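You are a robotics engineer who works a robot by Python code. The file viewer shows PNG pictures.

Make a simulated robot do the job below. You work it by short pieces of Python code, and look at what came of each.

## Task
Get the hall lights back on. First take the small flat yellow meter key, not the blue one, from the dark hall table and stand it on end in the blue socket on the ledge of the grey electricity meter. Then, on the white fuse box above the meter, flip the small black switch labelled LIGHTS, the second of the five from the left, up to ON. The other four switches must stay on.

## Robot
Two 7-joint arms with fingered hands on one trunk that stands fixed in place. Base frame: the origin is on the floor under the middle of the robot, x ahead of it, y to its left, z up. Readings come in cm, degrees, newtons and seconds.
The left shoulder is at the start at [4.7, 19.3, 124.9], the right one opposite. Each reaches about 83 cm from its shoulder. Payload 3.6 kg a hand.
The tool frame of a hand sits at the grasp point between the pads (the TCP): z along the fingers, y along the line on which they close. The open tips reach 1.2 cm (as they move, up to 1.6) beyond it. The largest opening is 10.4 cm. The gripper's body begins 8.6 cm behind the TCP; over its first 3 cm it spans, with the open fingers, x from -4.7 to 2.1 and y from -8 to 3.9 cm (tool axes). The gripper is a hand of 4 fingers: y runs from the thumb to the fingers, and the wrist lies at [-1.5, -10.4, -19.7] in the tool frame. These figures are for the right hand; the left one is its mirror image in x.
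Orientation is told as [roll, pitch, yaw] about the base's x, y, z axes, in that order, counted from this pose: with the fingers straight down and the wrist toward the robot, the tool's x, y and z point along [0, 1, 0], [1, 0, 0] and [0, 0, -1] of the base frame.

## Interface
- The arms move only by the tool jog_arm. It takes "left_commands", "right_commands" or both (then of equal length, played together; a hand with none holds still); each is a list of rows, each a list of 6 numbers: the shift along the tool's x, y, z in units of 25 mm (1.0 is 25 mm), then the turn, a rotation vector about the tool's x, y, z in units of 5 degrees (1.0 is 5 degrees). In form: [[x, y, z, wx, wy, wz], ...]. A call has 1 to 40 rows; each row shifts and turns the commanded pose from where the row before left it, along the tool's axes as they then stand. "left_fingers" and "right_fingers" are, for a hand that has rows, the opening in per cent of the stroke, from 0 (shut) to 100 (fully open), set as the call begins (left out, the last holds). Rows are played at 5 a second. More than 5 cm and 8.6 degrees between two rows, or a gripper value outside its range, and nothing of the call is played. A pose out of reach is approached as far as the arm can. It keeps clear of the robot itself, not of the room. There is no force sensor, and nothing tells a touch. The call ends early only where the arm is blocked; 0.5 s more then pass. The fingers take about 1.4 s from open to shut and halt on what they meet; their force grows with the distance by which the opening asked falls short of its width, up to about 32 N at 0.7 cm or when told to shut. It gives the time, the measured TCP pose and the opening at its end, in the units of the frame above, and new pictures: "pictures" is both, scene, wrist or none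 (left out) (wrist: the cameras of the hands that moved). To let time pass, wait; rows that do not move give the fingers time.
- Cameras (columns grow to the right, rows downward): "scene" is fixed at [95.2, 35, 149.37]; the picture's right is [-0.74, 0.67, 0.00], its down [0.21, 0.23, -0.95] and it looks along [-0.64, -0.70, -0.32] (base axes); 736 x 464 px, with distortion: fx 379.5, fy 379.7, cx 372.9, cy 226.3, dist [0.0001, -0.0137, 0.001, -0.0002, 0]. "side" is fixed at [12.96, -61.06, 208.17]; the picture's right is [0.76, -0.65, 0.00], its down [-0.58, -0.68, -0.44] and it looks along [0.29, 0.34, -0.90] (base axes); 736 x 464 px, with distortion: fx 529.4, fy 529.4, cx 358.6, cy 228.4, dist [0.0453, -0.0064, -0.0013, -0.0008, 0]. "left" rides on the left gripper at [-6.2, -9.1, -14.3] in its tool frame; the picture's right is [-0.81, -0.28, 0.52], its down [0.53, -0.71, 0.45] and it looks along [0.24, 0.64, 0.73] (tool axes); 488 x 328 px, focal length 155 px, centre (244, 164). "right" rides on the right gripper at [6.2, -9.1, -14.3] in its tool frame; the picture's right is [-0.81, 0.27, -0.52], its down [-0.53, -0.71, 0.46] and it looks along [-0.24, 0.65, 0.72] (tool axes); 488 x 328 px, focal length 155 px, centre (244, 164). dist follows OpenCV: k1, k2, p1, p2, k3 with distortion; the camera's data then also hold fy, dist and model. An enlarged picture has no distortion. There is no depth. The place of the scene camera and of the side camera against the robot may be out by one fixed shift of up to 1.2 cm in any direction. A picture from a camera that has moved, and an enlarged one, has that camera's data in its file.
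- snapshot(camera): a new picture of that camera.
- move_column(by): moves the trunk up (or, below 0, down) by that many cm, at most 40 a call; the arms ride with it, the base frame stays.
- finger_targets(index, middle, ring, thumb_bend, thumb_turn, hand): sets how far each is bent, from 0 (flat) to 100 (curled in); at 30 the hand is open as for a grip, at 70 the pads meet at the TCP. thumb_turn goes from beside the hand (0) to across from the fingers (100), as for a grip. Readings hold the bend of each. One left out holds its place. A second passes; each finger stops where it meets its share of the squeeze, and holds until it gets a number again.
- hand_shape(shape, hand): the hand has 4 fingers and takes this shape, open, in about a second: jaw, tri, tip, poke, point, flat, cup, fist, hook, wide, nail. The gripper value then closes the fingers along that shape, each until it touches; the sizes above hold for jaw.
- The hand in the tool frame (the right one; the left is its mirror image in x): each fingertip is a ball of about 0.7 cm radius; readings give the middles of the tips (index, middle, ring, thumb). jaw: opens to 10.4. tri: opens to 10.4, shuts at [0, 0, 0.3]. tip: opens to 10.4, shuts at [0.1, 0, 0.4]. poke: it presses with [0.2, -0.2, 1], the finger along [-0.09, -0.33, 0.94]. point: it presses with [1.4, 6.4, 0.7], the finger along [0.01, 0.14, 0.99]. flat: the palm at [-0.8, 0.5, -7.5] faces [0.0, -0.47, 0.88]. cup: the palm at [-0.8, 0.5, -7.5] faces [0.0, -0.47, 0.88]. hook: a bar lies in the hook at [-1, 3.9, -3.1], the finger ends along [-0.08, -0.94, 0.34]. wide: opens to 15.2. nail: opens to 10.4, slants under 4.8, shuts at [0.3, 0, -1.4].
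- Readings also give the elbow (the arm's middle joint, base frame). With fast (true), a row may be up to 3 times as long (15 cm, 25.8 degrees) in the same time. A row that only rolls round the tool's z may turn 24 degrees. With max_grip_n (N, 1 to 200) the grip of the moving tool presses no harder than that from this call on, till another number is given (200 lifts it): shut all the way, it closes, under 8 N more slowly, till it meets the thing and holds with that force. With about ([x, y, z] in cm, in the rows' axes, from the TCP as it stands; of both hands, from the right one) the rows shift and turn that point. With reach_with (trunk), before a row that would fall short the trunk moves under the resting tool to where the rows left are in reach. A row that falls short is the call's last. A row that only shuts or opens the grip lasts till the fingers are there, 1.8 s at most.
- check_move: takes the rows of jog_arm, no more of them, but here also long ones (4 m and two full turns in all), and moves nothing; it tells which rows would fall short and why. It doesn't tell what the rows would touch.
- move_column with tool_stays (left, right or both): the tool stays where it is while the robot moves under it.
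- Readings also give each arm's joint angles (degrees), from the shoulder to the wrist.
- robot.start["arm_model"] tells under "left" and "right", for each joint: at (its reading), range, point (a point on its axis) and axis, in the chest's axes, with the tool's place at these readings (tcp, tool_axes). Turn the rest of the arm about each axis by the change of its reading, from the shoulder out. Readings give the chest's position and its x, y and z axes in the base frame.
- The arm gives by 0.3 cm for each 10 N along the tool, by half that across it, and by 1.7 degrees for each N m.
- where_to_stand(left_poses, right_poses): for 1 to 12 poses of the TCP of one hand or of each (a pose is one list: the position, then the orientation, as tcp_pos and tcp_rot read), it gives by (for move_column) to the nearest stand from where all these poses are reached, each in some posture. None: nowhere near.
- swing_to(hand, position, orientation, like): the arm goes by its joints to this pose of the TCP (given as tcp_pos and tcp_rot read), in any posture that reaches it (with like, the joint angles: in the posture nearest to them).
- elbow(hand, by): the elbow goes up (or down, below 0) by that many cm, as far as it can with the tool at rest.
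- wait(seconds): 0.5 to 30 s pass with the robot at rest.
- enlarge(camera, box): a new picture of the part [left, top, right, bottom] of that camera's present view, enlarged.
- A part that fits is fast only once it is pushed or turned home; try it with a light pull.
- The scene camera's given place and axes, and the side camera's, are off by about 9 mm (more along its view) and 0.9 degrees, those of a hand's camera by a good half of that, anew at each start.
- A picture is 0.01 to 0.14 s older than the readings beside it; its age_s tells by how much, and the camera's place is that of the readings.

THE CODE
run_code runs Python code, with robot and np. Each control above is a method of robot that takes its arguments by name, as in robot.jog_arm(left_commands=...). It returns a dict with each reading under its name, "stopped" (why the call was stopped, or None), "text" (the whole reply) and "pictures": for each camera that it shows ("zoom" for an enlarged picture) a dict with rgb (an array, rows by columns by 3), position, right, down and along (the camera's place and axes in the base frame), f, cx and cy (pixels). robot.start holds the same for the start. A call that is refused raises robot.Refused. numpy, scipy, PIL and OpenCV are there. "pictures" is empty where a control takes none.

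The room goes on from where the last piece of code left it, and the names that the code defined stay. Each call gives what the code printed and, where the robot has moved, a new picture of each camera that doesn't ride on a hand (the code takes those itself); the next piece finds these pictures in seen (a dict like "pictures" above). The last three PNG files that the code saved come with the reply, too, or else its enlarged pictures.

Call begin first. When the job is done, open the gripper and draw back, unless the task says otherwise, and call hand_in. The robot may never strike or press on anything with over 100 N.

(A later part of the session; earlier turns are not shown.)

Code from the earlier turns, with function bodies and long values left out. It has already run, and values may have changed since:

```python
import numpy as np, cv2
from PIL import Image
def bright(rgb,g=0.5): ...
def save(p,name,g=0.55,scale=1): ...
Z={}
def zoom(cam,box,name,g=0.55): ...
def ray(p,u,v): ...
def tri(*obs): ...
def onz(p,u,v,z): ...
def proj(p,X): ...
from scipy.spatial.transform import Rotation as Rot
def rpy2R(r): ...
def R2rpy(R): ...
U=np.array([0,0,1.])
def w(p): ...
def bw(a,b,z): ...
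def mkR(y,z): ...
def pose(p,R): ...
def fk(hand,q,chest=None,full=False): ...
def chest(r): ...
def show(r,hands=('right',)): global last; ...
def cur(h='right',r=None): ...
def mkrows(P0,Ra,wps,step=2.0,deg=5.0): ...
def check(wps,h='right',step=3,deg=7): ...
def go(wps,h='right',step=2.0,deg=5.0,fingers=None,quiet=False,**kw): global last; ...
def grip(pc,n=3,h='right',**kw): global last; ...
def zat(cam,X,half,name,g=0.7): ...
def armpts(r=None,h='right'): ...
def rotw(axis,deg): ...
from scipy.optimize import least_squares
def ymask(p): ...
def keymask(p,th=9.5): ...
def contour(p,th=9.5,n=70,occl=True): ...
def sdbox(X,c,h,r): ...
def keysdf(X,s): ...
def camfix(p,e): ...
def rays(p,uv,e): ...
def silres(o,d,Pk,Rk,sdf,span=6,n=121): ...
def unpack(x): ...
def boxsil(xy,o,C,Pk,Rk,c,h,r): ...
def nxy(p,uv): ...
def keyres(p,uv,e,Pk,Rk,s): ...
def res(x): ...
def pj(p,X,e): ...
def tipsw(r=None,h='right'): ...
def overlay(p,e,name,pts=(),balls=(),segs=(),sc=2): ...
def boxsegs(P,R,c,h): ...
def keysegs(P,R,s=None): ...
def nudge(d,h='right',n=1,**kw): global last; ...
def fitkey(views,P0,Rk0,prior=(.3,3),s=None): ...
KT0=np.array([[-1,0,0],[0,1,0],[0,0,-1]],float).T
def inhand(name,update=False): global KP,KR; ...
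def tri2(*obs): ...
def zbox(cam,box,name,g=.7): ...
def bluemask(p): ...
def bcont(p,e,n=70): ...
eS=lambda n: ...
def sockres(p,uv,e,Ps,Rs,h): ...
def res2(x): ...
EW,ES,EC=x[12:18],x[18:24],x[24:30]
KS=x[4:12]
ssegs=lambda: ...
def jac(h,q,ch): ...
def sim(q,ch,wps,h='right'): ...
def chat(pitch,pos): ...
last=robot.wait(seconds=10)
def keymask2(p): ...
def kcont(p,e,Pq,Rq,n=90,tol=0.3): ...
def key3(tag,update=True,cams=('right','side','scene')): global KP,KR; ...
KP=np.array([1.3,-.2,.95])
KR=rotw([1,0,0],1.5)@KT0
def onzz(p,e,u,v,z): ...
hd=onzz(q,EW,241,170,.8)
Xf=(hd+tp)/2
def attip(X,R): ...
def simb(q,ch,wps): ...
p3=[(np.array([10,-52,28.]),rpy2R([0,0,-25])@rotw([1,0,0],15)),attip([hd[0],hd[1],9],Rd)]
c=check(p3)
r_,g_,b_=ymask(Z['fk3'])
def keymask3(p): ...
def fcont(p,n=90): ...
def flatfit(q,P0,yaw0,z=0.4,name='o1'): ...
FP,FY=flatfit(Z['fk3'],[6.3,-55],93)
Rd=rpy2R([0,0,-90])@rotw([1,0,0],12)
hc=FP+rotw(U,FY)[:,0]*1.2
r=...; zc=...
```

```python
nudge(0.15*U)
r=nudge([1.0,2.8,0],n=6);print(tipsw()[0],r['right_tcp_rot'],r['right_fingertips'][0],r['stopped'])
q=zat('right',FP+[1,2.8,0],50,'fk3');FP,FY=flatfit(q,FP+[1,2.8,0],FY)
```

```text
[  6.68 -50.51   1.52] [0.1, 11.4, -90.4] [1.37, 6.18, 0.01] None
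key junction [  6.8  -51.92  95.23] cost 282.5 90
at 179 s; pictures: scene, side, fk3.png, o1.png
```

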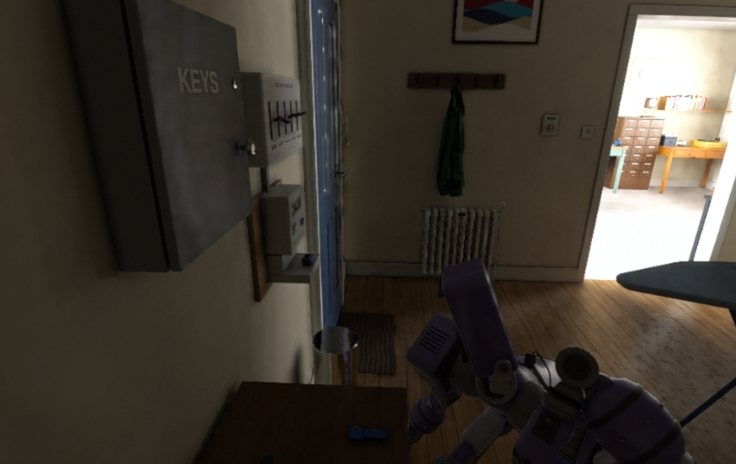

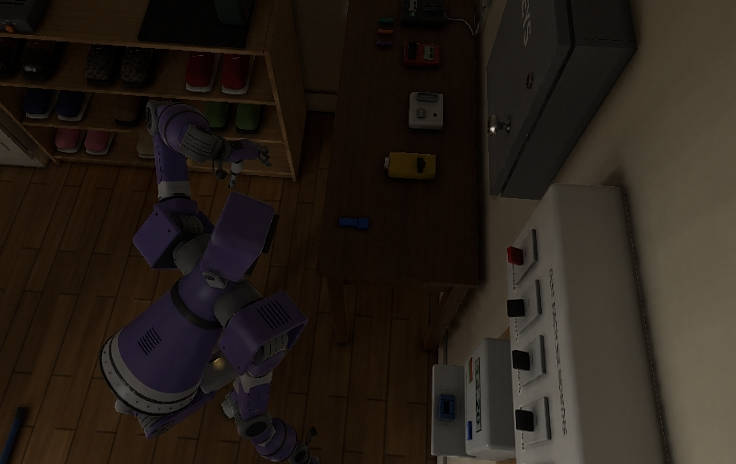

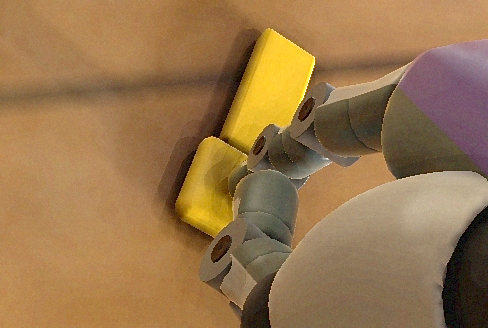

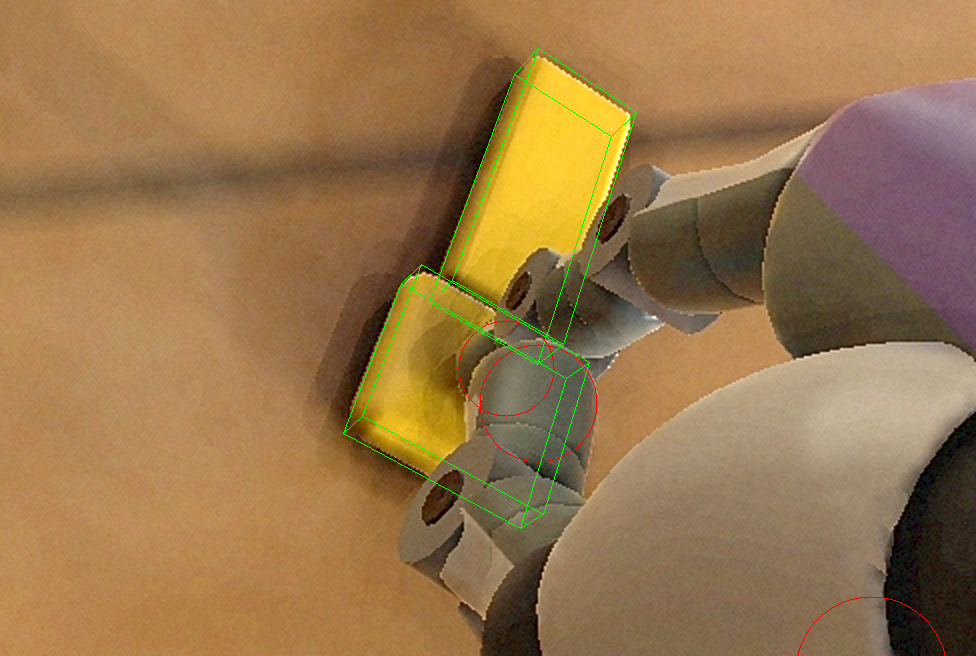

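```python
def drag(to,dyaw,n=24):
    global last
    P,R=cur();tipl=np.array(last['right_fingertips'][0]);T0=P+R@tipl;T1=np.array([to[0],to[1],T0[2]])
    wps=[]
    for s in np.linspace(0,1,n+1)[1:]:
        Rs=rotw(U,dyaw*s)@R;wps.append((T0+(T1-T0)*s-Rs@tipl,Rs))
    c=check(wps)
    if 'every row is in reach' in c['text']:
        go(wps);print('tip',tipsw()[0],'elbow',last['right_elbow']);return tipsw()[0]-T0
d=drag([11,-46],22,12)
FP,FY=flatfit(zat('right',FP+d,50,'fk3'),FP+d,FY+22)
d=drag([16,-42],30,14)
FP,FY=flatfit(zat('right',FP+d,50,'fk3'),FP+d,FY+30)
```

```text
12 every row is in reach
right fingertips at the last pose, as now bent (base frame): [[11.0, -45.8, 1.3], [6.7, -41.6, 8.3], [5.3, -42.1, 8.9], [10.5, -43.4, 4.6]]
t 182.1 stopped: None
right pos [7.47, -40.73, 2.75] wall [ 34.08 -23.52   2.75] rot [0.0, 11.1, -68.3] w 0.0 q [12.0, 7.8, 23.8, 48.8, -32.3, -2.6, 87.3] elbow(w) [ 17.69 -17.27  51.02]
chest [14.98, -0.1, 78.86] 47.5 [0.0, 53.6]
  err [-0.03  0.14  0.  ] [-0.32 -0.02  0.12]
tip [ 11.15 -45.99   1.55] elbow [0.3, -24.72, 51.02]
key junction [ 10.39 -48.26  97.8 ] cost 166.6 90
14 every row is in reach
right fingertips at the last pose, as now bent (base frame): [[15.9, -42.0, 1.3], [9.9, -40.4, 8.3], [8.9, -41.5, 8.9], [14.1, -40.1, 4.6]]
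t 186.1 stopped: None
right pos [10.28, -39.29, 2.63] wall [ 35.05 -20.51   2.63] rot [0.5, 11.3, -38.2] w 9.6 q [12.9, 10.4, 21.2, 46.8, -48.1, 10.7, 79.4] elbow(w) [ 19.31 -17.73  50.81]
chest [14.88, 0.11, 79.05] 47.6 [0.0, 53.6]
  err [ 0.09 -0.01 -0.12] [ 0.51 -0.15  0.  ]
tip [ 15.9  -41.97   1.48] elbow [1.12, -26.19, 50.81]
key junction [ 16.07 -44.55  78.42] cost 337.6 90
at 186 s; pictures: scene, side, fk3.png, o1.png
```

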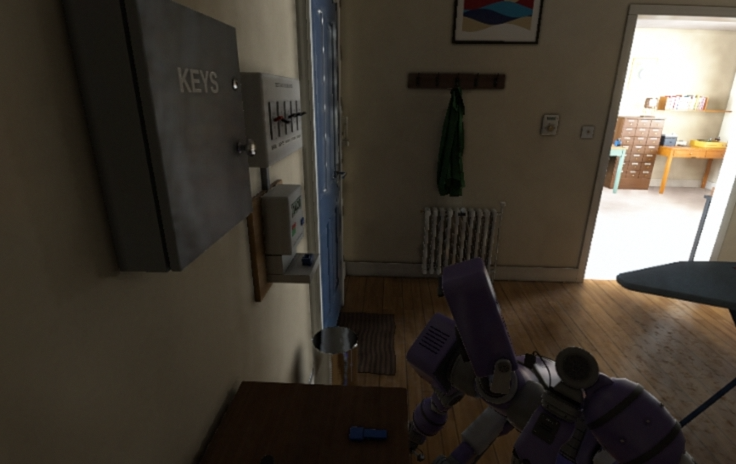

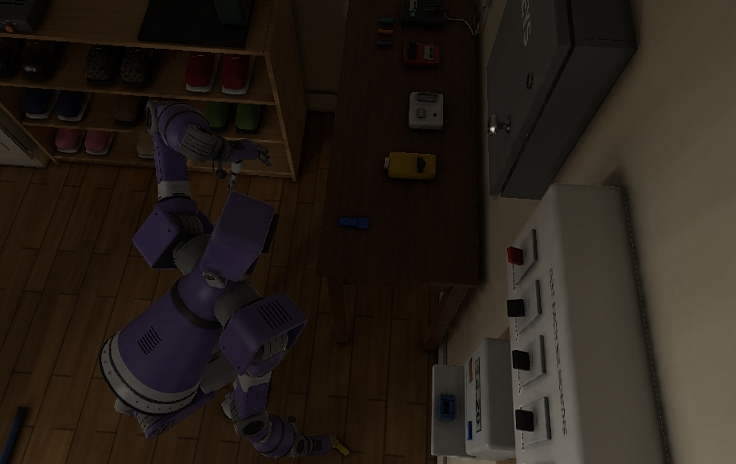

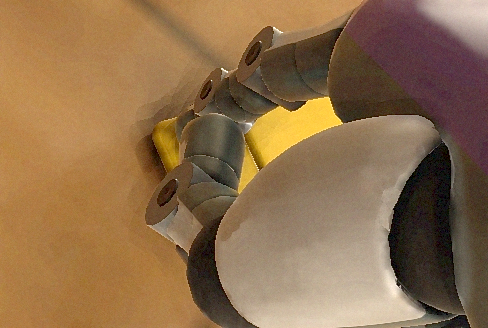

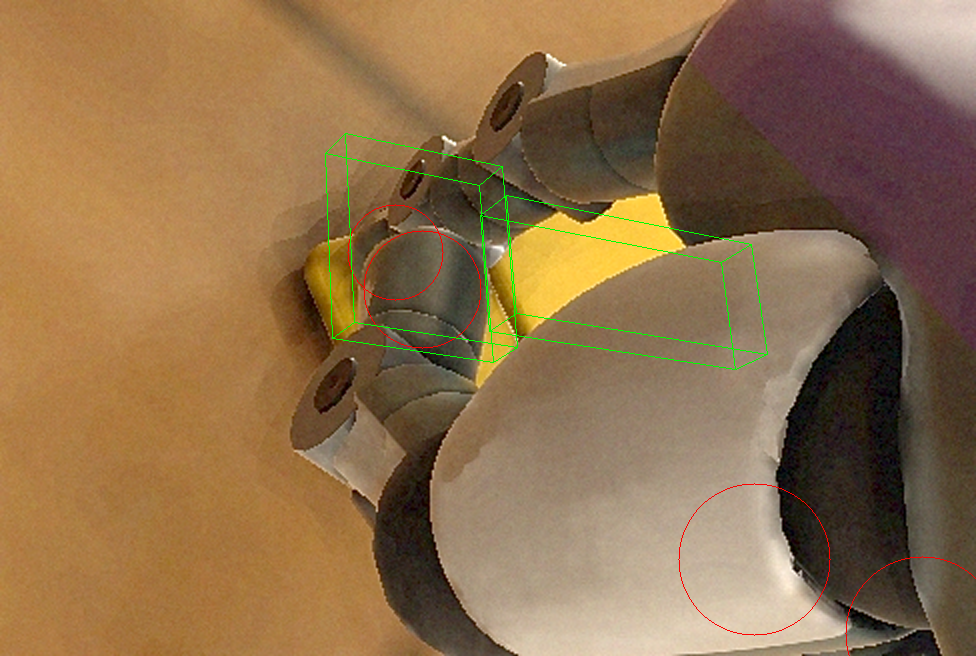

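```python
nudge(5*U,n=4)
Rd=rpy2R([0,0,-90])@rotw([1,0,0],12)
go([attip([13,-42,8],Rd)]);print(last['right_elbow'])
FP,FY=flatfit(zat('right',[15.5,-44,0],50,'fk3'),[15.5,-44],100)
q=zat('side',FP,40,'fk4')
```

```text
t 189.8 stopped: None
right pos [11.68, -35.66, 9.21] wall [ 33.47 -16.96   9.21] rot [0.1, 11.8, -89.7] w 0.01 q [-1.5, 13.2, 3.5, 84.8, -21.3, -40.6, 114.0] elbow(w) [ 15.15 -22.24  55.38]
chest [14.92, -0.07, 78.93] 47.6 [0.0, 53.6]
  err [ 0.02 -0.01  0.02] [-0.2  -0.1   0.28]
[-5.01, -26.44, 55.38]
key junction [ 15.38 -44.14 101.78] cost 44.4 90
at 190 s; pictures: scene, side, fk3.png, o1.png, fk4.png
```

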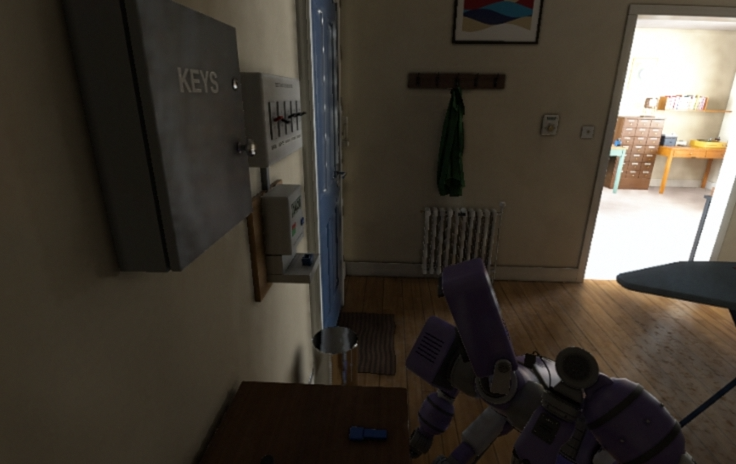

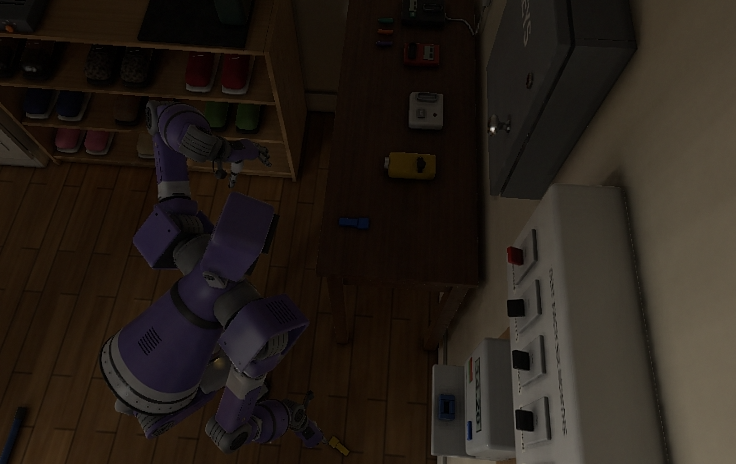

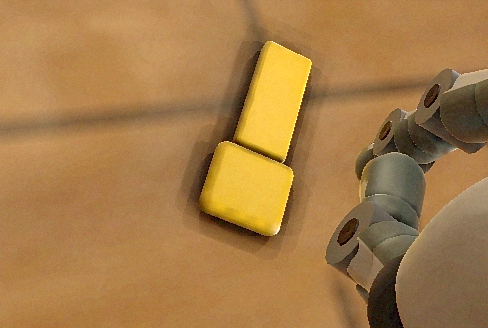

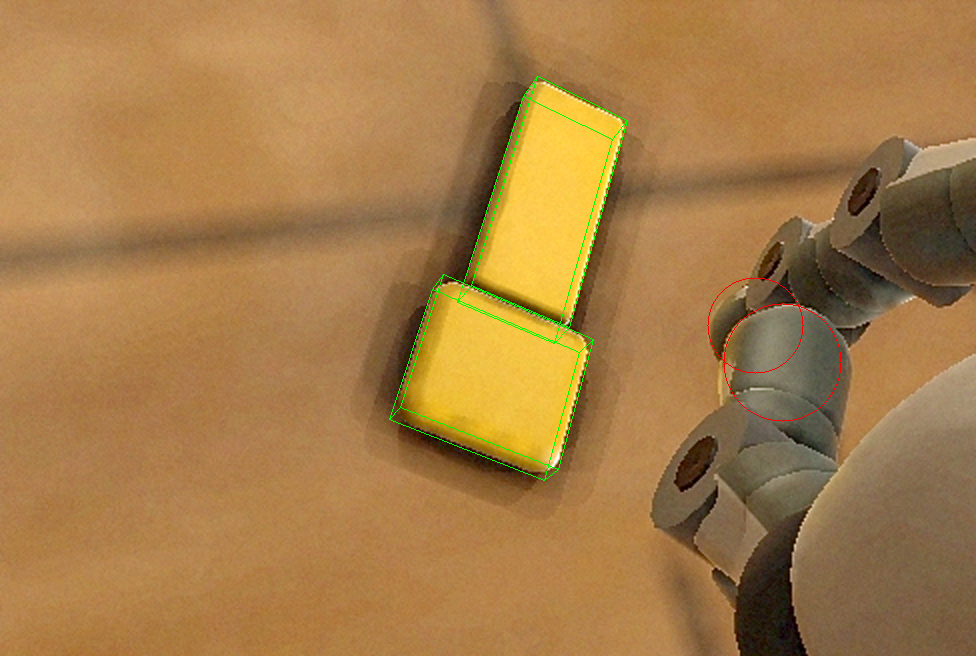

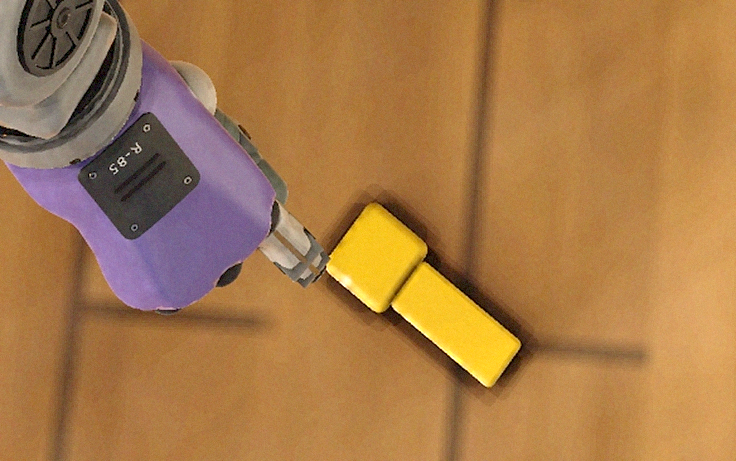

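```python
TIP=np.array(last['right_fingertips'][0]);print(TIP)
c0=FP+rotw(U,FY)[:,0]*0.8
def arc(a,z,rad=4.9): return attip([c0[0]+rad*np.cos(np.radians(a)),c0[1]+rad*np.sin(np.radians(a)),z],Rd)
a0=FY-180-32
go([arc(a0,4)]);go([arc(a0,1.3)],step=1);print(tipsw()[0])
go([arc(a0,0.95)],step=.5);print(tipsw()[0])
go([arc(a,0.95) for a in np.linspace(a0,-20,22)[1:]]);print(tipsw()[0])
nudge(5*U,n=4)
go([attip([11,-43,9],Rd)])
FP,FY=flatfit(zat('right',[16.5,-44,0],50,'fk3'),[15.5,-43.5],175)
```

```text
[ 1.37  6.18 -0.05]
t 191.0 stopped: None
right pos [12.03, -41.98, 5.31] wall [ 38.19 -21.18   5.31] rot [-0.2, 12.3, -90.1] w 0.01 q [8.0, 19.0, 3.9, 66.0, -14.5, -30.6, 111.4] elbow(w) [ 20.93 -21.1   52.9 ]
chest [14.92, -0.07, 78.93] 47.5 [0.0, 53.6]
  err [-0.12 -0.08  0.07] [ 0.3   0.2  -0.06]
t 192.0 stopped: None
right pos [12.22, -41.84, 2.4] wall [ 38.23 -20.94   2.4 ] rot [0.2, 11.9, -90.1] w 0.01 q [14.8, 16.4, 5.3, 53.6, -20.6, -24.1, 113.3] elbow(w) [ 21.72 -18.26  50.79]
chest [14.92, -0.07, 78.93] 47.6 [0.0, 53.6]
  err [ 0.07  0.06 -0.14] [-0.1  -0.2  -0.14]
[ 13.58 -47.9    1.18]
t 192.5 stopped: None
right pos [12.18, -41.86, 2.21] wall [ 38.21 -20.99   2.21] rot [0.1, 11.9, -90.0] w 0.01 q [15.5, 16.2, 5.6, 52.1, -21.4, -23.3, 113.6] elbow(w) [ 21.85 -18.14  50.29]
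chest [14.92, -0.07, 78.93] 47.6 [0.0, 53.6]
  err [0.03 0.04 0.02] [-0.1  -0.1  -0.02]
[ 13.55 -47.92   0.99]
t 197.1 stopped: None
right pos [18.42, -38.9, 2.19] wall [ 40.53 -14.48   2.19] rot [-0.2, 12.3, -90.1] w 0.01 q [19.9, 15.3, 1.7, 57.5, -18.7, -33.4, 111.5] elbow(w) [ 23.01 -16.22  49.2 ]
chest [14.92, -0.07, 78.95] 47.6 [0.0, 53.6]
  err [-0.03  0.08  0.  ] [ 0.3   0.2  -0.06]
[ 19.78 -44.95   0.92]
t 199.9 stopped: None
right pos [9.38, -36.73, 10.25] wall [ 32.6  -19.34  10.25] rot [0.2, 11.9, -90.0] w 0.01 q [-5.1, 13.7, 5.4, 86.1, -20.2, -38.2, 113.8] elbow(w) [ 14.54 -23.32  56.65]
chest [14.93, -0.07, 78.91] 47.5 [0.0, 53.6]
  err [-0.25  0.21  0.01] [-0.1  -0.2  -0.04]
key junction [ 17.17 -42.59 161.91] cost 147.5 90
at 200 s; pictures: scene, side, fk3.png, o1.png
```

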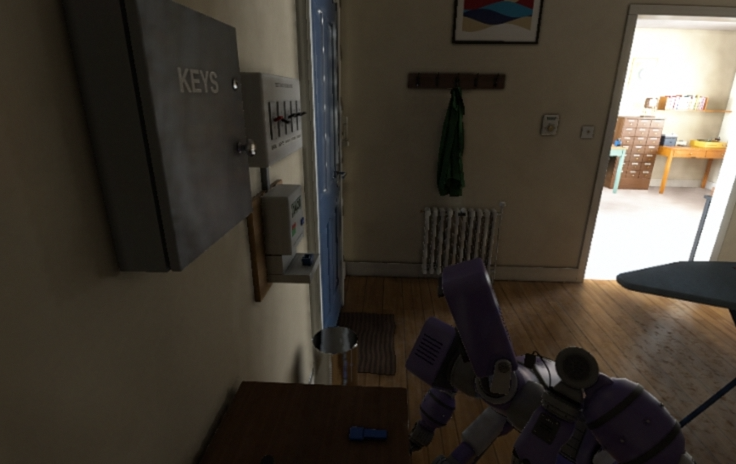

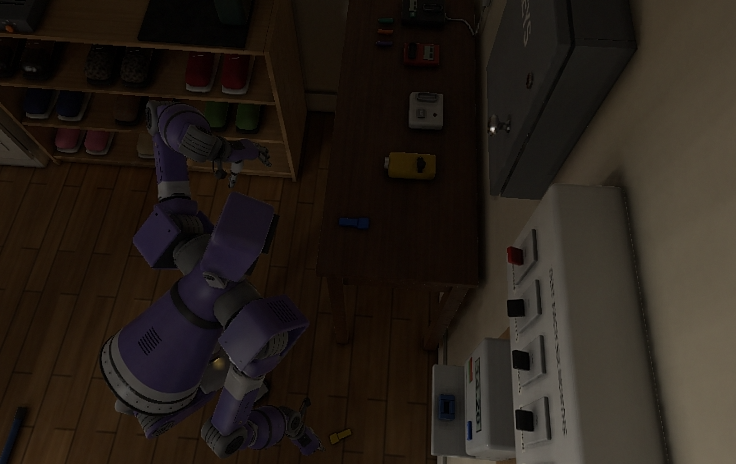

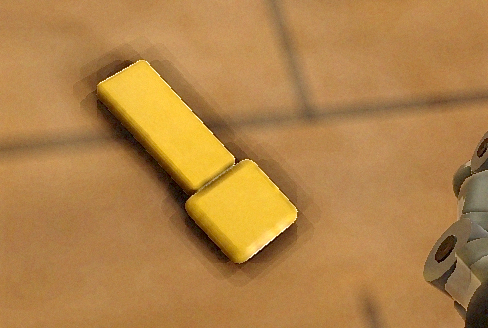

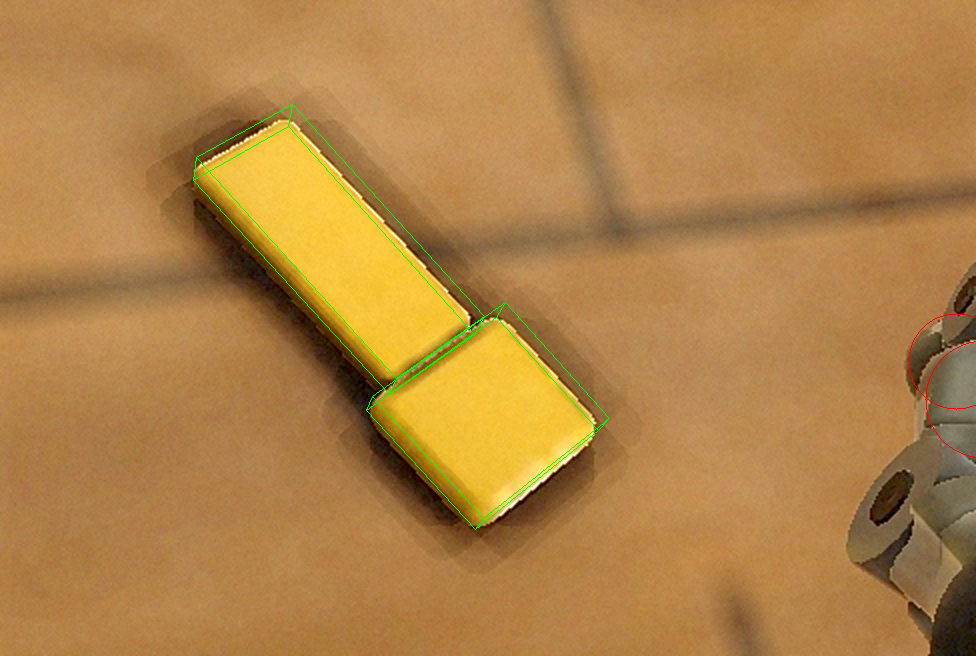

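```python
def keymask3(p):
    r,g,b=ymask(p)
    m=((g>0.55*r)&(b<0.29*g)&(g>8)).astype(np.uint8)
    m=cv2.morphologyEx(m,cv2.MORPH_OPEN,np.ones((5,5),np.uint8))
    return cv2.morphologyEx(m,cv2.MORPH_CLOSE,np.ones((7,7),np.uint8))
def fgrasp(yawk): 
    d=rotw(U,yawk)[:,0];return mkR(np.cross(U,d),-U)
Rf=fgrasp(FY);fh=FP+1.45*rotw(U,FY)[:,0]
go([(fh*[1,1,0]+8*U,Rf)]);print(last['right_elbow'])
r=robot.hand_shape(shape='nail',hand='right');last=r;print(r['right_fingertips'],r['right_bend'],r['right_grip_width'])
ims=[]
for pc in (60,50,45,40,35,30,25,20,10):
    grip(pc,4,max_grip_n=5)
    if pc in (50,40,30,20):
        P,R=cur();q=zat('right',P,44,'n');ims.append(bright(q['rgb'],.7))
grip(45,4)
Image.fromarray(np.vstack([np.hstack(ims[:2]),np.hstack(ims[2:])])).save('m.png')
FP,FY=flatfit(zat('right',FP,50,'fk3'),FP,FY)
```

```text
t 201.3 stopped: None
right pos [15.88, -42.25, 7.86] wall [ 41.1  -18.65   7.86] rot [-0.1, 0.2, -107.9] w 0.01 q [13.0, 11.2, 8.7, 74.2, -26.2, -54.6, 123.7] elbow(w) [ 19.2  -17.22  50.43]
chest [14.92, -0.07, 78.94] 47.6 [0.0, 53.6]
  err [ 0.09 -0.11 -0.14] [0.22 0.03 0.19]
[1.4, -25.75, 50.43]
[[0.09, 5.89, 0.16], [-0.85, -0.54, -4.83], [-2.5, -0.81, -5.57], [0.15, -5.52, 0.28]] [31.0, 94.0, 96.0, 34.0, 96.0] 9.08
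60 w 6.24 [[0.0, 3.8, -0.29], [-0.91, -0.39, -4.68], [-2.48, -0.65, -5.47], [0.11, -3.89, -0.35]] [49.0, 93.0, 95.0, 38.0, 100.0] None
50 w 5.31 [[0.14, 3.01, -1.05], [-0.93, -0.33, -4.97], [-2.42, -0.69, -5.82], [0.07, -3.18, -1.02]] [60.0, 95.0, 97.0, 38.0, 100.0] None
45 w 4.64 [[0.11, 2.94, -1.36], [-0.92, -0.25, -4.8], [-2.49, -0.85, -5.53], [0.07, -3.12, -1.57]] [61.0, 93.0, 95.0, 39.0, 100.0] None
40 w 4.21 [[0.07, 2.82, -1.4], [-0.86, -0.35, -4.75], [-2.49, -0.73, -5.72], [0.1, -2.88, -1.54]] [64.0, 93.0, 95.0, 41.0, 100.0] None
35 w 3.59 [[0.13, 2.66, -1.36], [-0.92, -0.47, -4.72], [-2.57, -0.7, -5.44], [0.1, -2.64, -1.46]] [66.0, 93.0, 95.0, 47.0, 100.0] None
30 w 3.2 [[0.18, 2.32, -1.38], [-0.92, -0.47, -4.72], [-2.57, -0.7, -5.44], [0.2, -2.34, -1.53]] [70.0, 93.0, 95.0, 50.0, 100.0] None
25 w 2.6 [[0.17, 2.1, -1.37], [-0.92, -0.47, -4.72], [-2.57, -0.7, -5.44], [0.16, -2.08, -1.44]] [71.0, 93.0, 95.0, 50.0, 100.0] None
20 w 2.09 [[0.22, 1.84, -1.42], [-0.92, -0.47, -4.72], [-2.57, -0.7, -5.44], [0.26, -1.86, -1.5]] [72.0, 93.0, 95.0, 50.0, 100.0] None
10 w 1.02 [[0.29, 1.23, -1.28], [-0.92, -0.47, -4.72], [-2.57, -0.7, -5.44], [0.22, -1.27, -1.6]] [74.0, 93.0, 95.0, 50.0, 100.0] None
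45 w 4.79 [[0.16, 3.06, -1.42], [-0.92, -0.47, -4.72], [-2.57, -0.7, -5.44], [0.06, -3.07, -1.4]] [61.0, 93.0, 95.0, 39.0, 100.0] None
key junction [ 17.25 -42.67 161.59] cost 68.6 90
at 216 s; pictures: scene, side, m.png, fk3.png, o1.png
```

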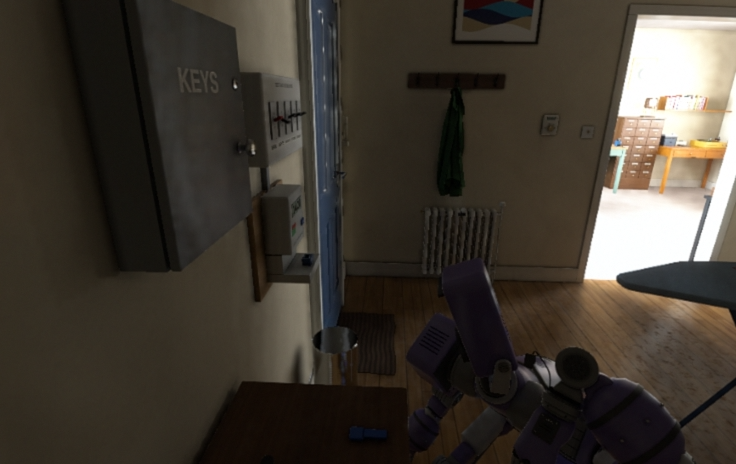

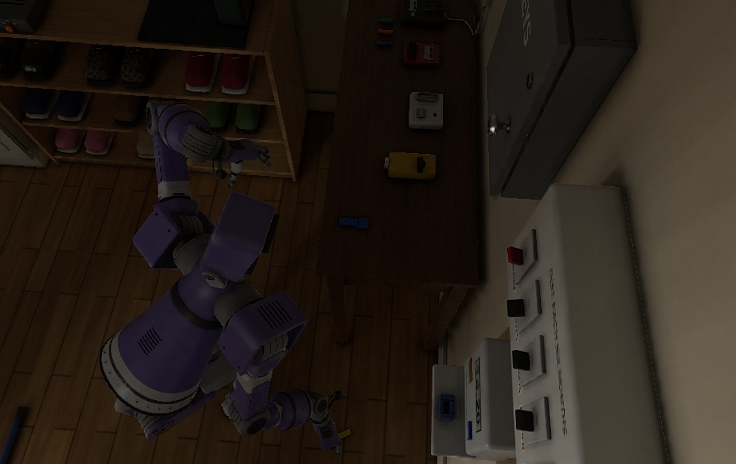

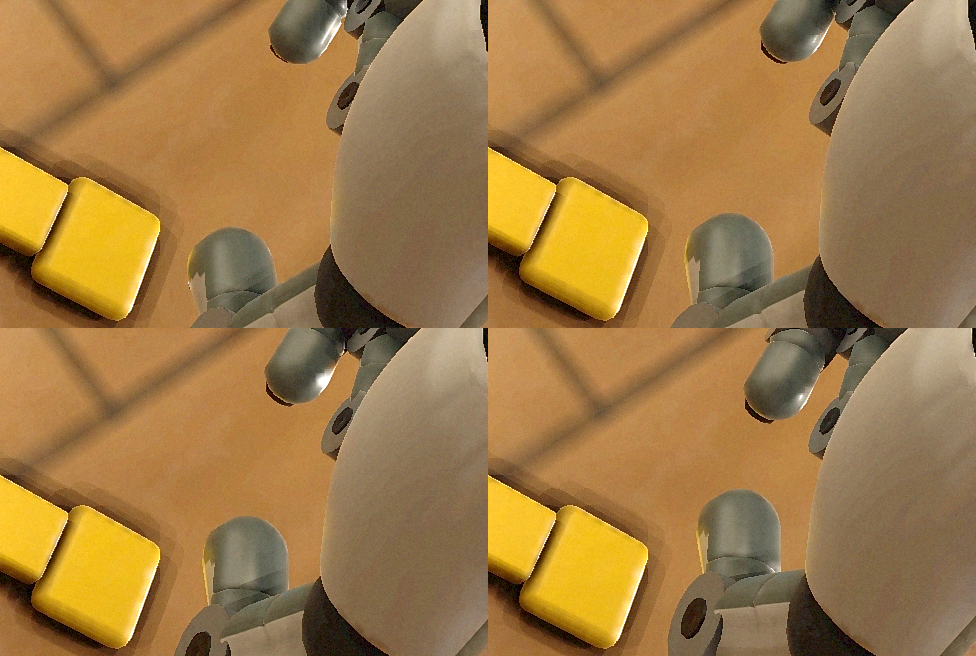

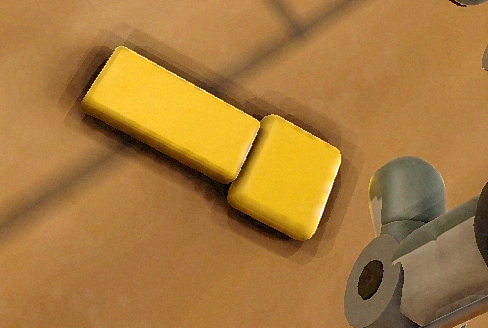

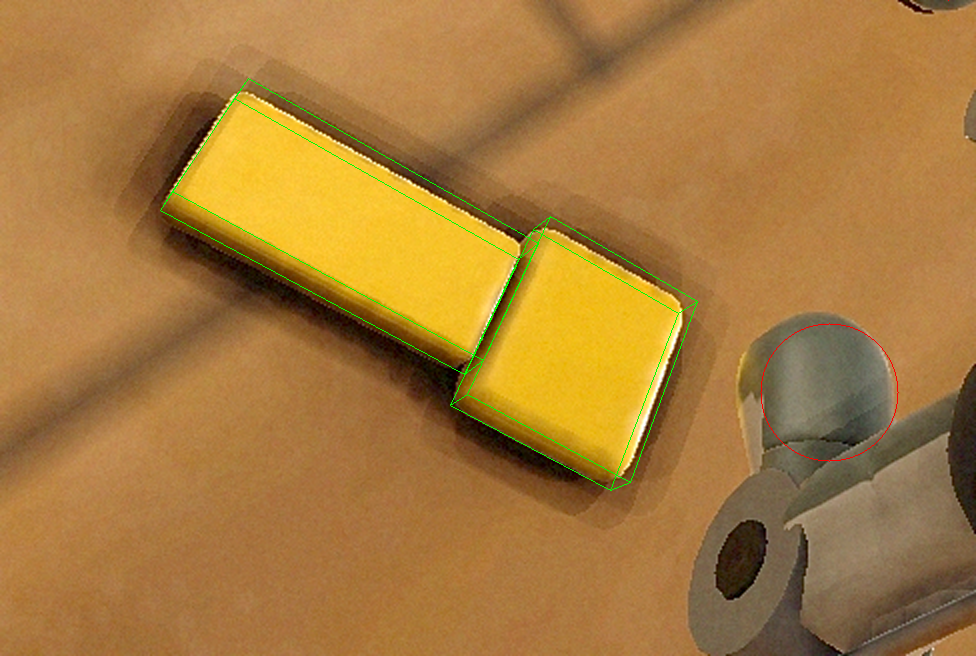

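```python
Rf=fgrasp(FY);kdf=rotw(U,FY)[:,0]
grip(41,4)
tl=np.array(last['right_fingertips']);mid=(tl[0]+tl[3])/2;print(mid)
fh=FP+1.4*kdf-0.1*np.cross(U,kdf)
def atmid(z): return (np.array([fh[0],fh[1],z])-Rf@mid,Rf)
c=check([atmid(3),atmid(0.6)])
if 'every row is in reach' in c['text']:
    go([atmid(3)],step=1);go([atmid(1.4)],step=.5)
    zc=(tipsw()[0][2]+tipsw()[3][2])/2
    FP,FY=flatfit(zat('right',FP,50,'fk3'),FP,FY)
    for d in (.2,.15,.12,.12,.1):
        r=nudge(-d*U);zc-=d;print(round(zc,2),tipsw()[0],tipsw()[3],r['right_tcp_pos'],r['right_joint angles'][3],r['stopped'])
    q=zat('right',FP,50,'fk4')
```

```text
41 w 4.27 [[0.14, 2.82, -1.33], [-0.92, -0.47, -4.72], [-2.57, -0.7, -5.44], [0.09, -2.92, -1.53]] [63.0, 93.0, 95.0, 41.0, 100.0] None
[ 0.12 -0.05 -1.43]
4 every row is in reach
right fingertips at the last pose, as now bent (base frame): [[15.1, -44.8, 0.6], [15.2, -41.5, 3.9], [13.7, -40.7, 4.7], [16.9, -39.4, 0.7]]
t 219.5 stopped: None
right pos [15.89, -42.12, 1.56] wall [ 41.02 -18.55   1.56] rot [0.3, -0.2, -108.4] w 4.27 q [26.5, 11.9, 3.8, 46.1, -34.7, -42.9, 137.2] elbow(w) [ 24.08 -12.64  47.97]
chest [14.94, 0.03, 78.88] 47.6 [0.0, 53.6]
  err [ 0.06  0.03 -0.01] [-0.28 -0.22  0.01]
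t 220.7 stopped: None
right pos [15.82, -42.26, 0.11] wall [ 41.07 -18.7    0.11] rot [-0.1, 0.1, -108.3] w 4.27 q [32.5, 12.0, 2.6, 33.9, -38.8, -38.0, 142.4] elbow(w) [ 26.26 -10.2   47.29]
chest [14.95, 0.03, 78.88] 47.6 [0.0, 53.6]
  err [-0.01 -0.11  0.14] [0.13 0.06 0.11]
key junction [ 17.33 -42.52 161.2 ] cost 136.2 90
1.34 [ 15.15 -44.85   1.08] [ 16.91 -39.39   1.29] [15.9, -42.13, -0.24] 32.5 None
1.19 [ 15.11 -44.85   0.98] [ 16.88 -39.39   1.18] [15.87, -42.13, -0.35] 30.7 None
1.07 [ 15.17 -44.85   0.95] [ 16.93 -39.39   1.15] [15.92, -42.13, -0.38] 29.6 None
0.95 [ 15.14 -44.82   0.88] [ 16.9  -39.36   1.08] [15.89, -42.1, -0.45] 28.4 None
0.85 [ 15.07 -44.86   0.7 ] [ 16.83 -39.4    0.9 ] [15.82, -42.14, -0.63] 26.4 None
at 223 s; pictures: scene, side, fk3.png, o1.png, fk4.png
```

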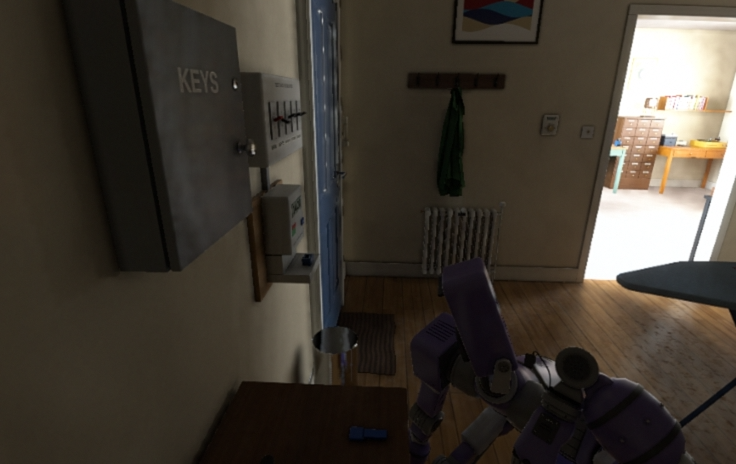

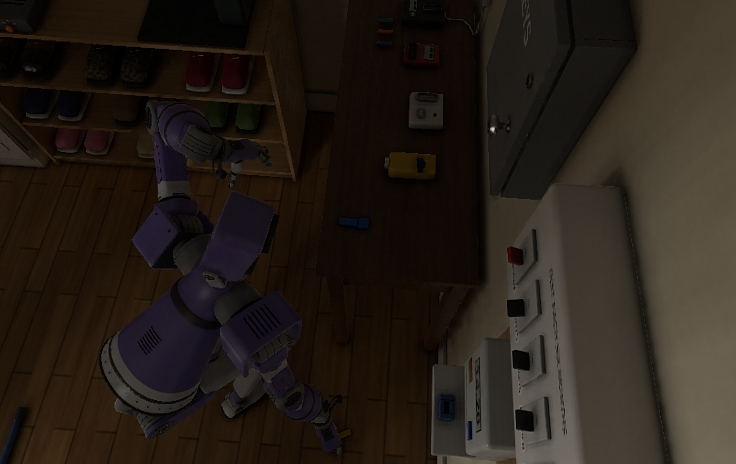

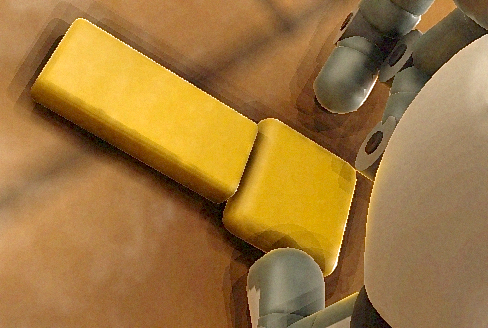

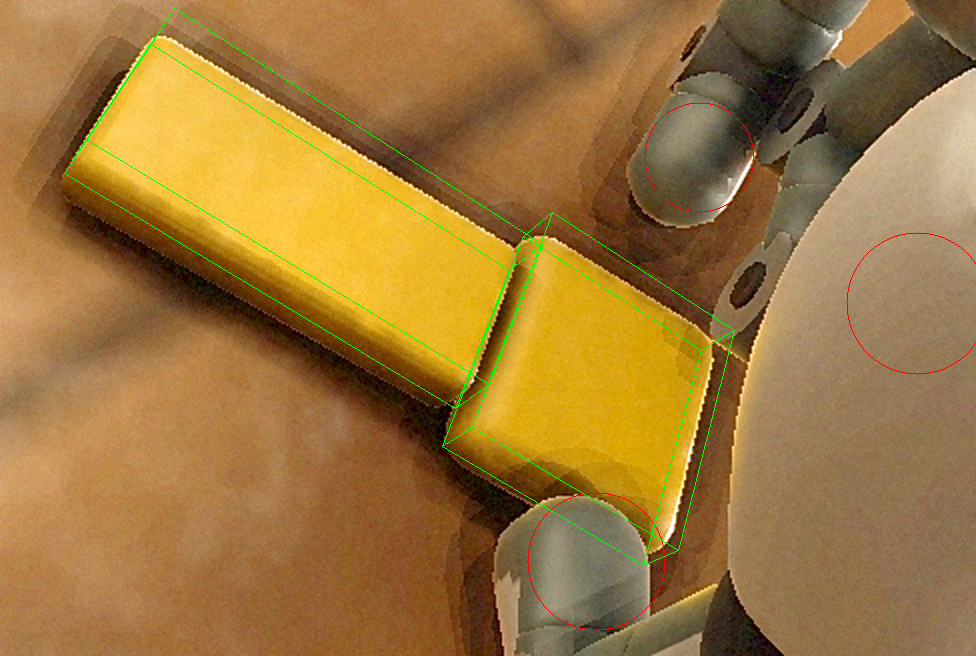

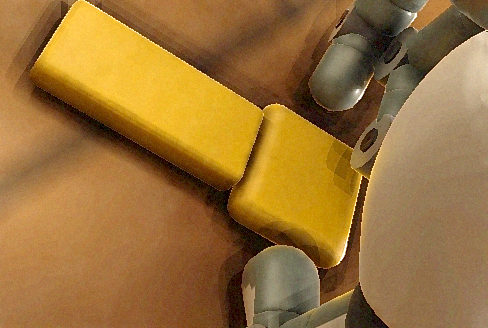

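```python
for d in (.1,.1,.1):
    r=nudge(-d*U);zc-=d;print(round(zc,2),tipsw()[0],tipsw()[3],r['right_tcp_pos'],r['right_joint angles'][3],r['right_fingertips'][0],r['right_fingertips'][3],r['right_bend'],r['stopped'])
q=zat('right',FP,50,'fk4')
```

```text
0.75 [ 15.04 -44.89   0.67] [ 16.82 -39.43   0.85] [15.8, -42.17, -0.67] 25.6 [0.14, 2.82, -1.33] [0.09, -2.92, -1.53] [64.0, 93.0, 95.0, 41.0, 100.0] None
0.65 [ 14.94 -44.94   0.78] [ 16.76 -39.58   0.86] [15.75, -42.32, -0.67] 24.8 [0.06, 2.74, -1.45] [0.09, -2.92, -1.53] [65.0, 93.0, 95.0, 41.0, 100.0] None
0.55 [ 14.95 -45.     0.81] [ 16.76 -39.59   0.85] [15.75, -42.33, -0.68] 23.9 [0.09, 2.78, -1.5] [0.09, -2.92, -1.53] [65.0, 93.0, 95.0, 41.0, 100.0] None
at 225 s; pictures: scene, side, fk4.png
```

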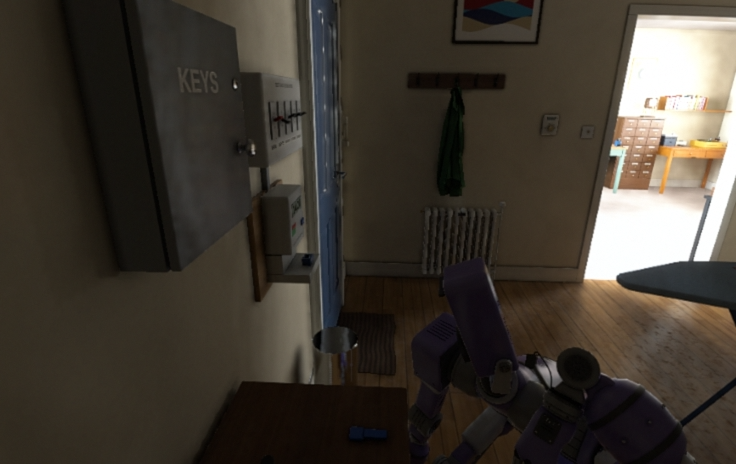

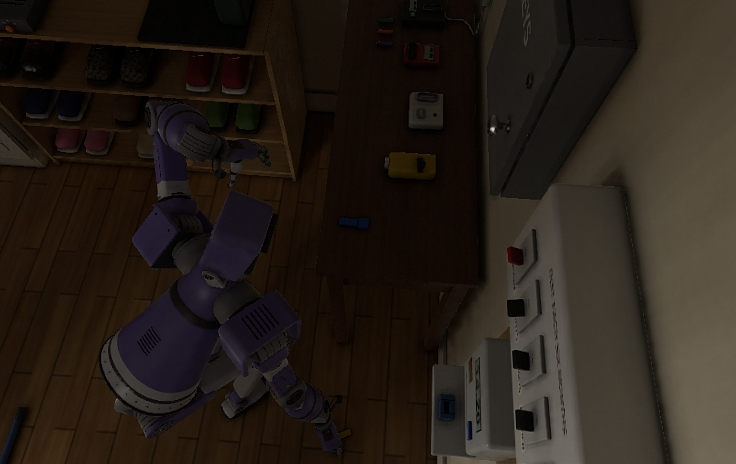

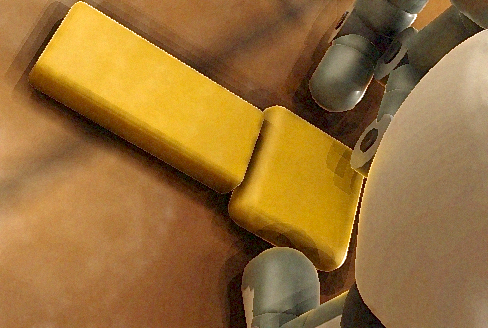

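```python
nudge(0.08*U)
grip(0,8,max_grip_n=5);show(last)
P,R=cur();q1=zat('right',P+R@[1.6,0,-1],58,'n1')
r=nudge(1.6*U,n=2);show(r);print(r['right_fingertips'])
P,R=cur();q2=zat('right',P+R@[1.6,0,-1],58,'n2')
q=zat('side',P,36,'n3')
```

```text
0 w 3.17 [[0.2, 1.75, -1.46], [-0.92, -0.47, -4.72], [-2.57, -0.7, -5.44], [0.09, -2.83, -1.44]] [72.0, 93.0, 95.0, 43.0, 100.0] None
t 228.1 stopped: None
right pos [15.57, -42.56, -0.7] wall [ 41.1  -19.08  -0.7 ] rot [0.0, -0.4, -108.4] w 3.17 q [37.6, 12.4, 0.9, 23.2, -43.8, -34.1, 149.3] elbow(w) [28.14 -8.63 46.95]
chest [14.78, 0.04, 79.03] 47.6 [0.0, 53.6]
t 229.2 stopped: None
right pos [15.9, -42.15, 0.74] wall [ 41.05 -18.56   0.74] rot [-0.2, 0.1, -108.3] w 2.71 q [29.6, 11.8, 3.8, 39.8, -36.6, -40.2, 139.0] elbow(w) [ 24.93 -11.31  47.59]
chest [14.79, 0.01, 79.02] 47.6 [0.0, 53.6]
[[0.3, 1.82, -1.35], [-0.95, -0.39, -5.51], [-2.52, -0.65, -6.14], [0.2, -2.49, -1.48]]
at 229 s; pictures: scene, side, n1.png, n2.png, n3.png
```

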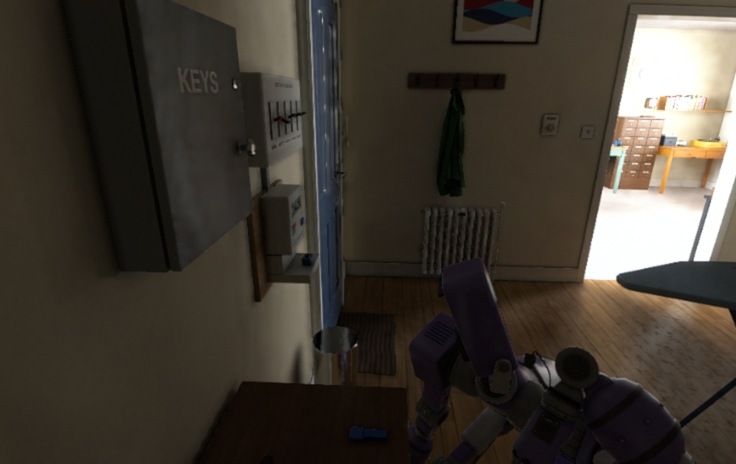

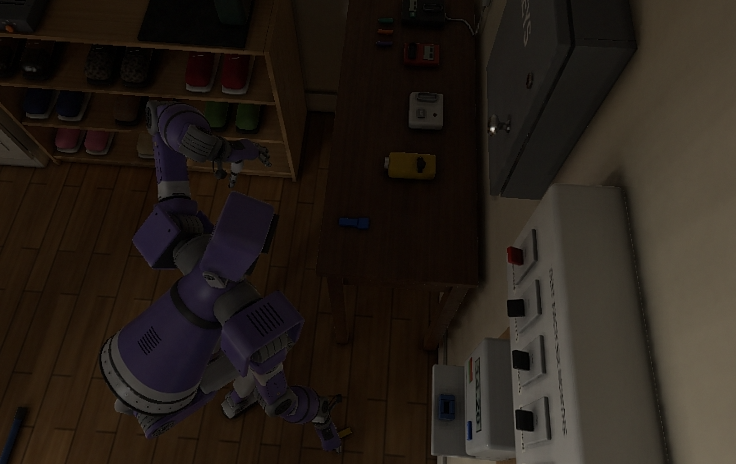

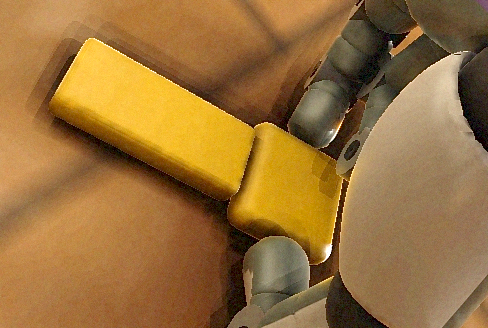

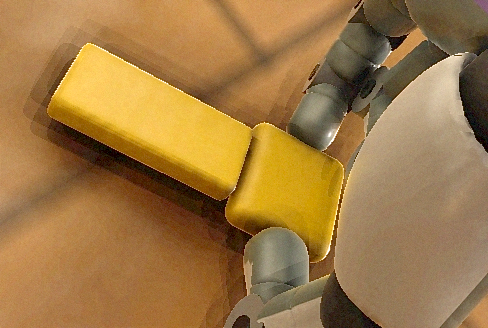

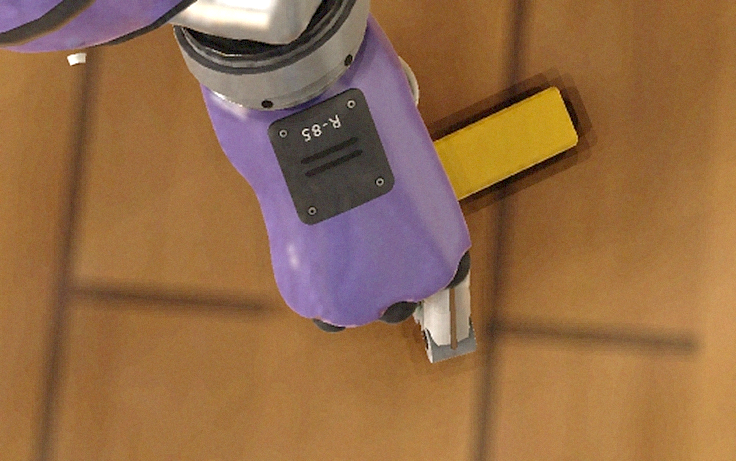

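```python
def watch(n,sec,off,tag='m',moves=None):
    global last
    ims=[]
    for i in range(n):
        if i:
            if moves: moves()
            else: last=robot.wait(seconds=sec)
        P,R=cur();q=zat('right',P+R@np.array(off),58,'tmp')
        tl=np.array(last['right_fingertips'])
        try:
            Pq,Rq,cost=fitkey([(q,fcont(q),EW)],P+R@KP,R@KR,prior=(.3,5))
            s='key %s rot %s cost %.0f'%(R.T@(Pq-P),np.degrees(Rot.from_matrix(R.T@Rq@KT0.T).as_rotvec()),cost)
        except Exception as e: s=str(e)
        print(last['time_s'],'w',last['right_grip_width'],tl[0],tl[1],tl[3],s)
        ims.append(bright(q['rgb'],.7))
        if last['right_grip_width']<1.5:break
    while len(ims)%3: ims.append(ims[0]*0)
    Image.fromarray(np.vstack([np.hstack(ims[i:i+3]) for i in range(0,len(ims),3)])).save(tag+'.png')
KP=np.array([1.6,-.3,-.9]);KR=KT0.copy()
watch(6,12,[1.6,0,-1])
```

```text
229.2 w 2.71 [ 0.3   1.82 -1.35] [-0.95 -0.39 -5.51] [ 0.2  -2.49 -1.48] key [ 1.58  0.16 -0.53] rot [15.81 -9.17  2.27] cost 30
241.2 w 2.56 [ 0.32  1.8  -1.3 ] [-0.88 -0.27 -5.67] [ 0.1 -2.5 -1.5] key [ 1.46  0.29 -0.25] rot [ 17.35 -12.34   2.57] cost 195
253.2 w 2.6 [ 0.27  1.77 -1.27] [-0.88 -0.27 -5.67] [ 0.1 -2.5 -1.5] key [ 1.46  0.23 -0.38] rot [ 18.53 -11.82   1.96] cost 151
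265.2 w 2.61 [ 0.29  1.83 -1.34] [-0.88 -0.27 -5.67] [ 0.24 -2.45 -1.5 ] key [ 1.6   0.18 -0.49] rot [ 15.36 -10.45   3.48] cost 33
277.2 w 2.53 [ 0.29  1.83 -1.34] [-0.88 -0.27 -5.67] [ 0.09 -2.44 -1.37] key [ 1.57  0.12 -0.45] rot [ 15.68 -12.05   2.33] cost 31
289.2 w 2.59 [ 0.22  1.76 -1.32] [-0.88 -0.27 -5.67] [ 0.14 -2.57 -1.49] key [ 1.52  0.22 -0.4 ] rot [ 18.05 -12.86   4.7 ] cost 165
at 289 s; pictures: scene, side, tmp.png, m.png
```

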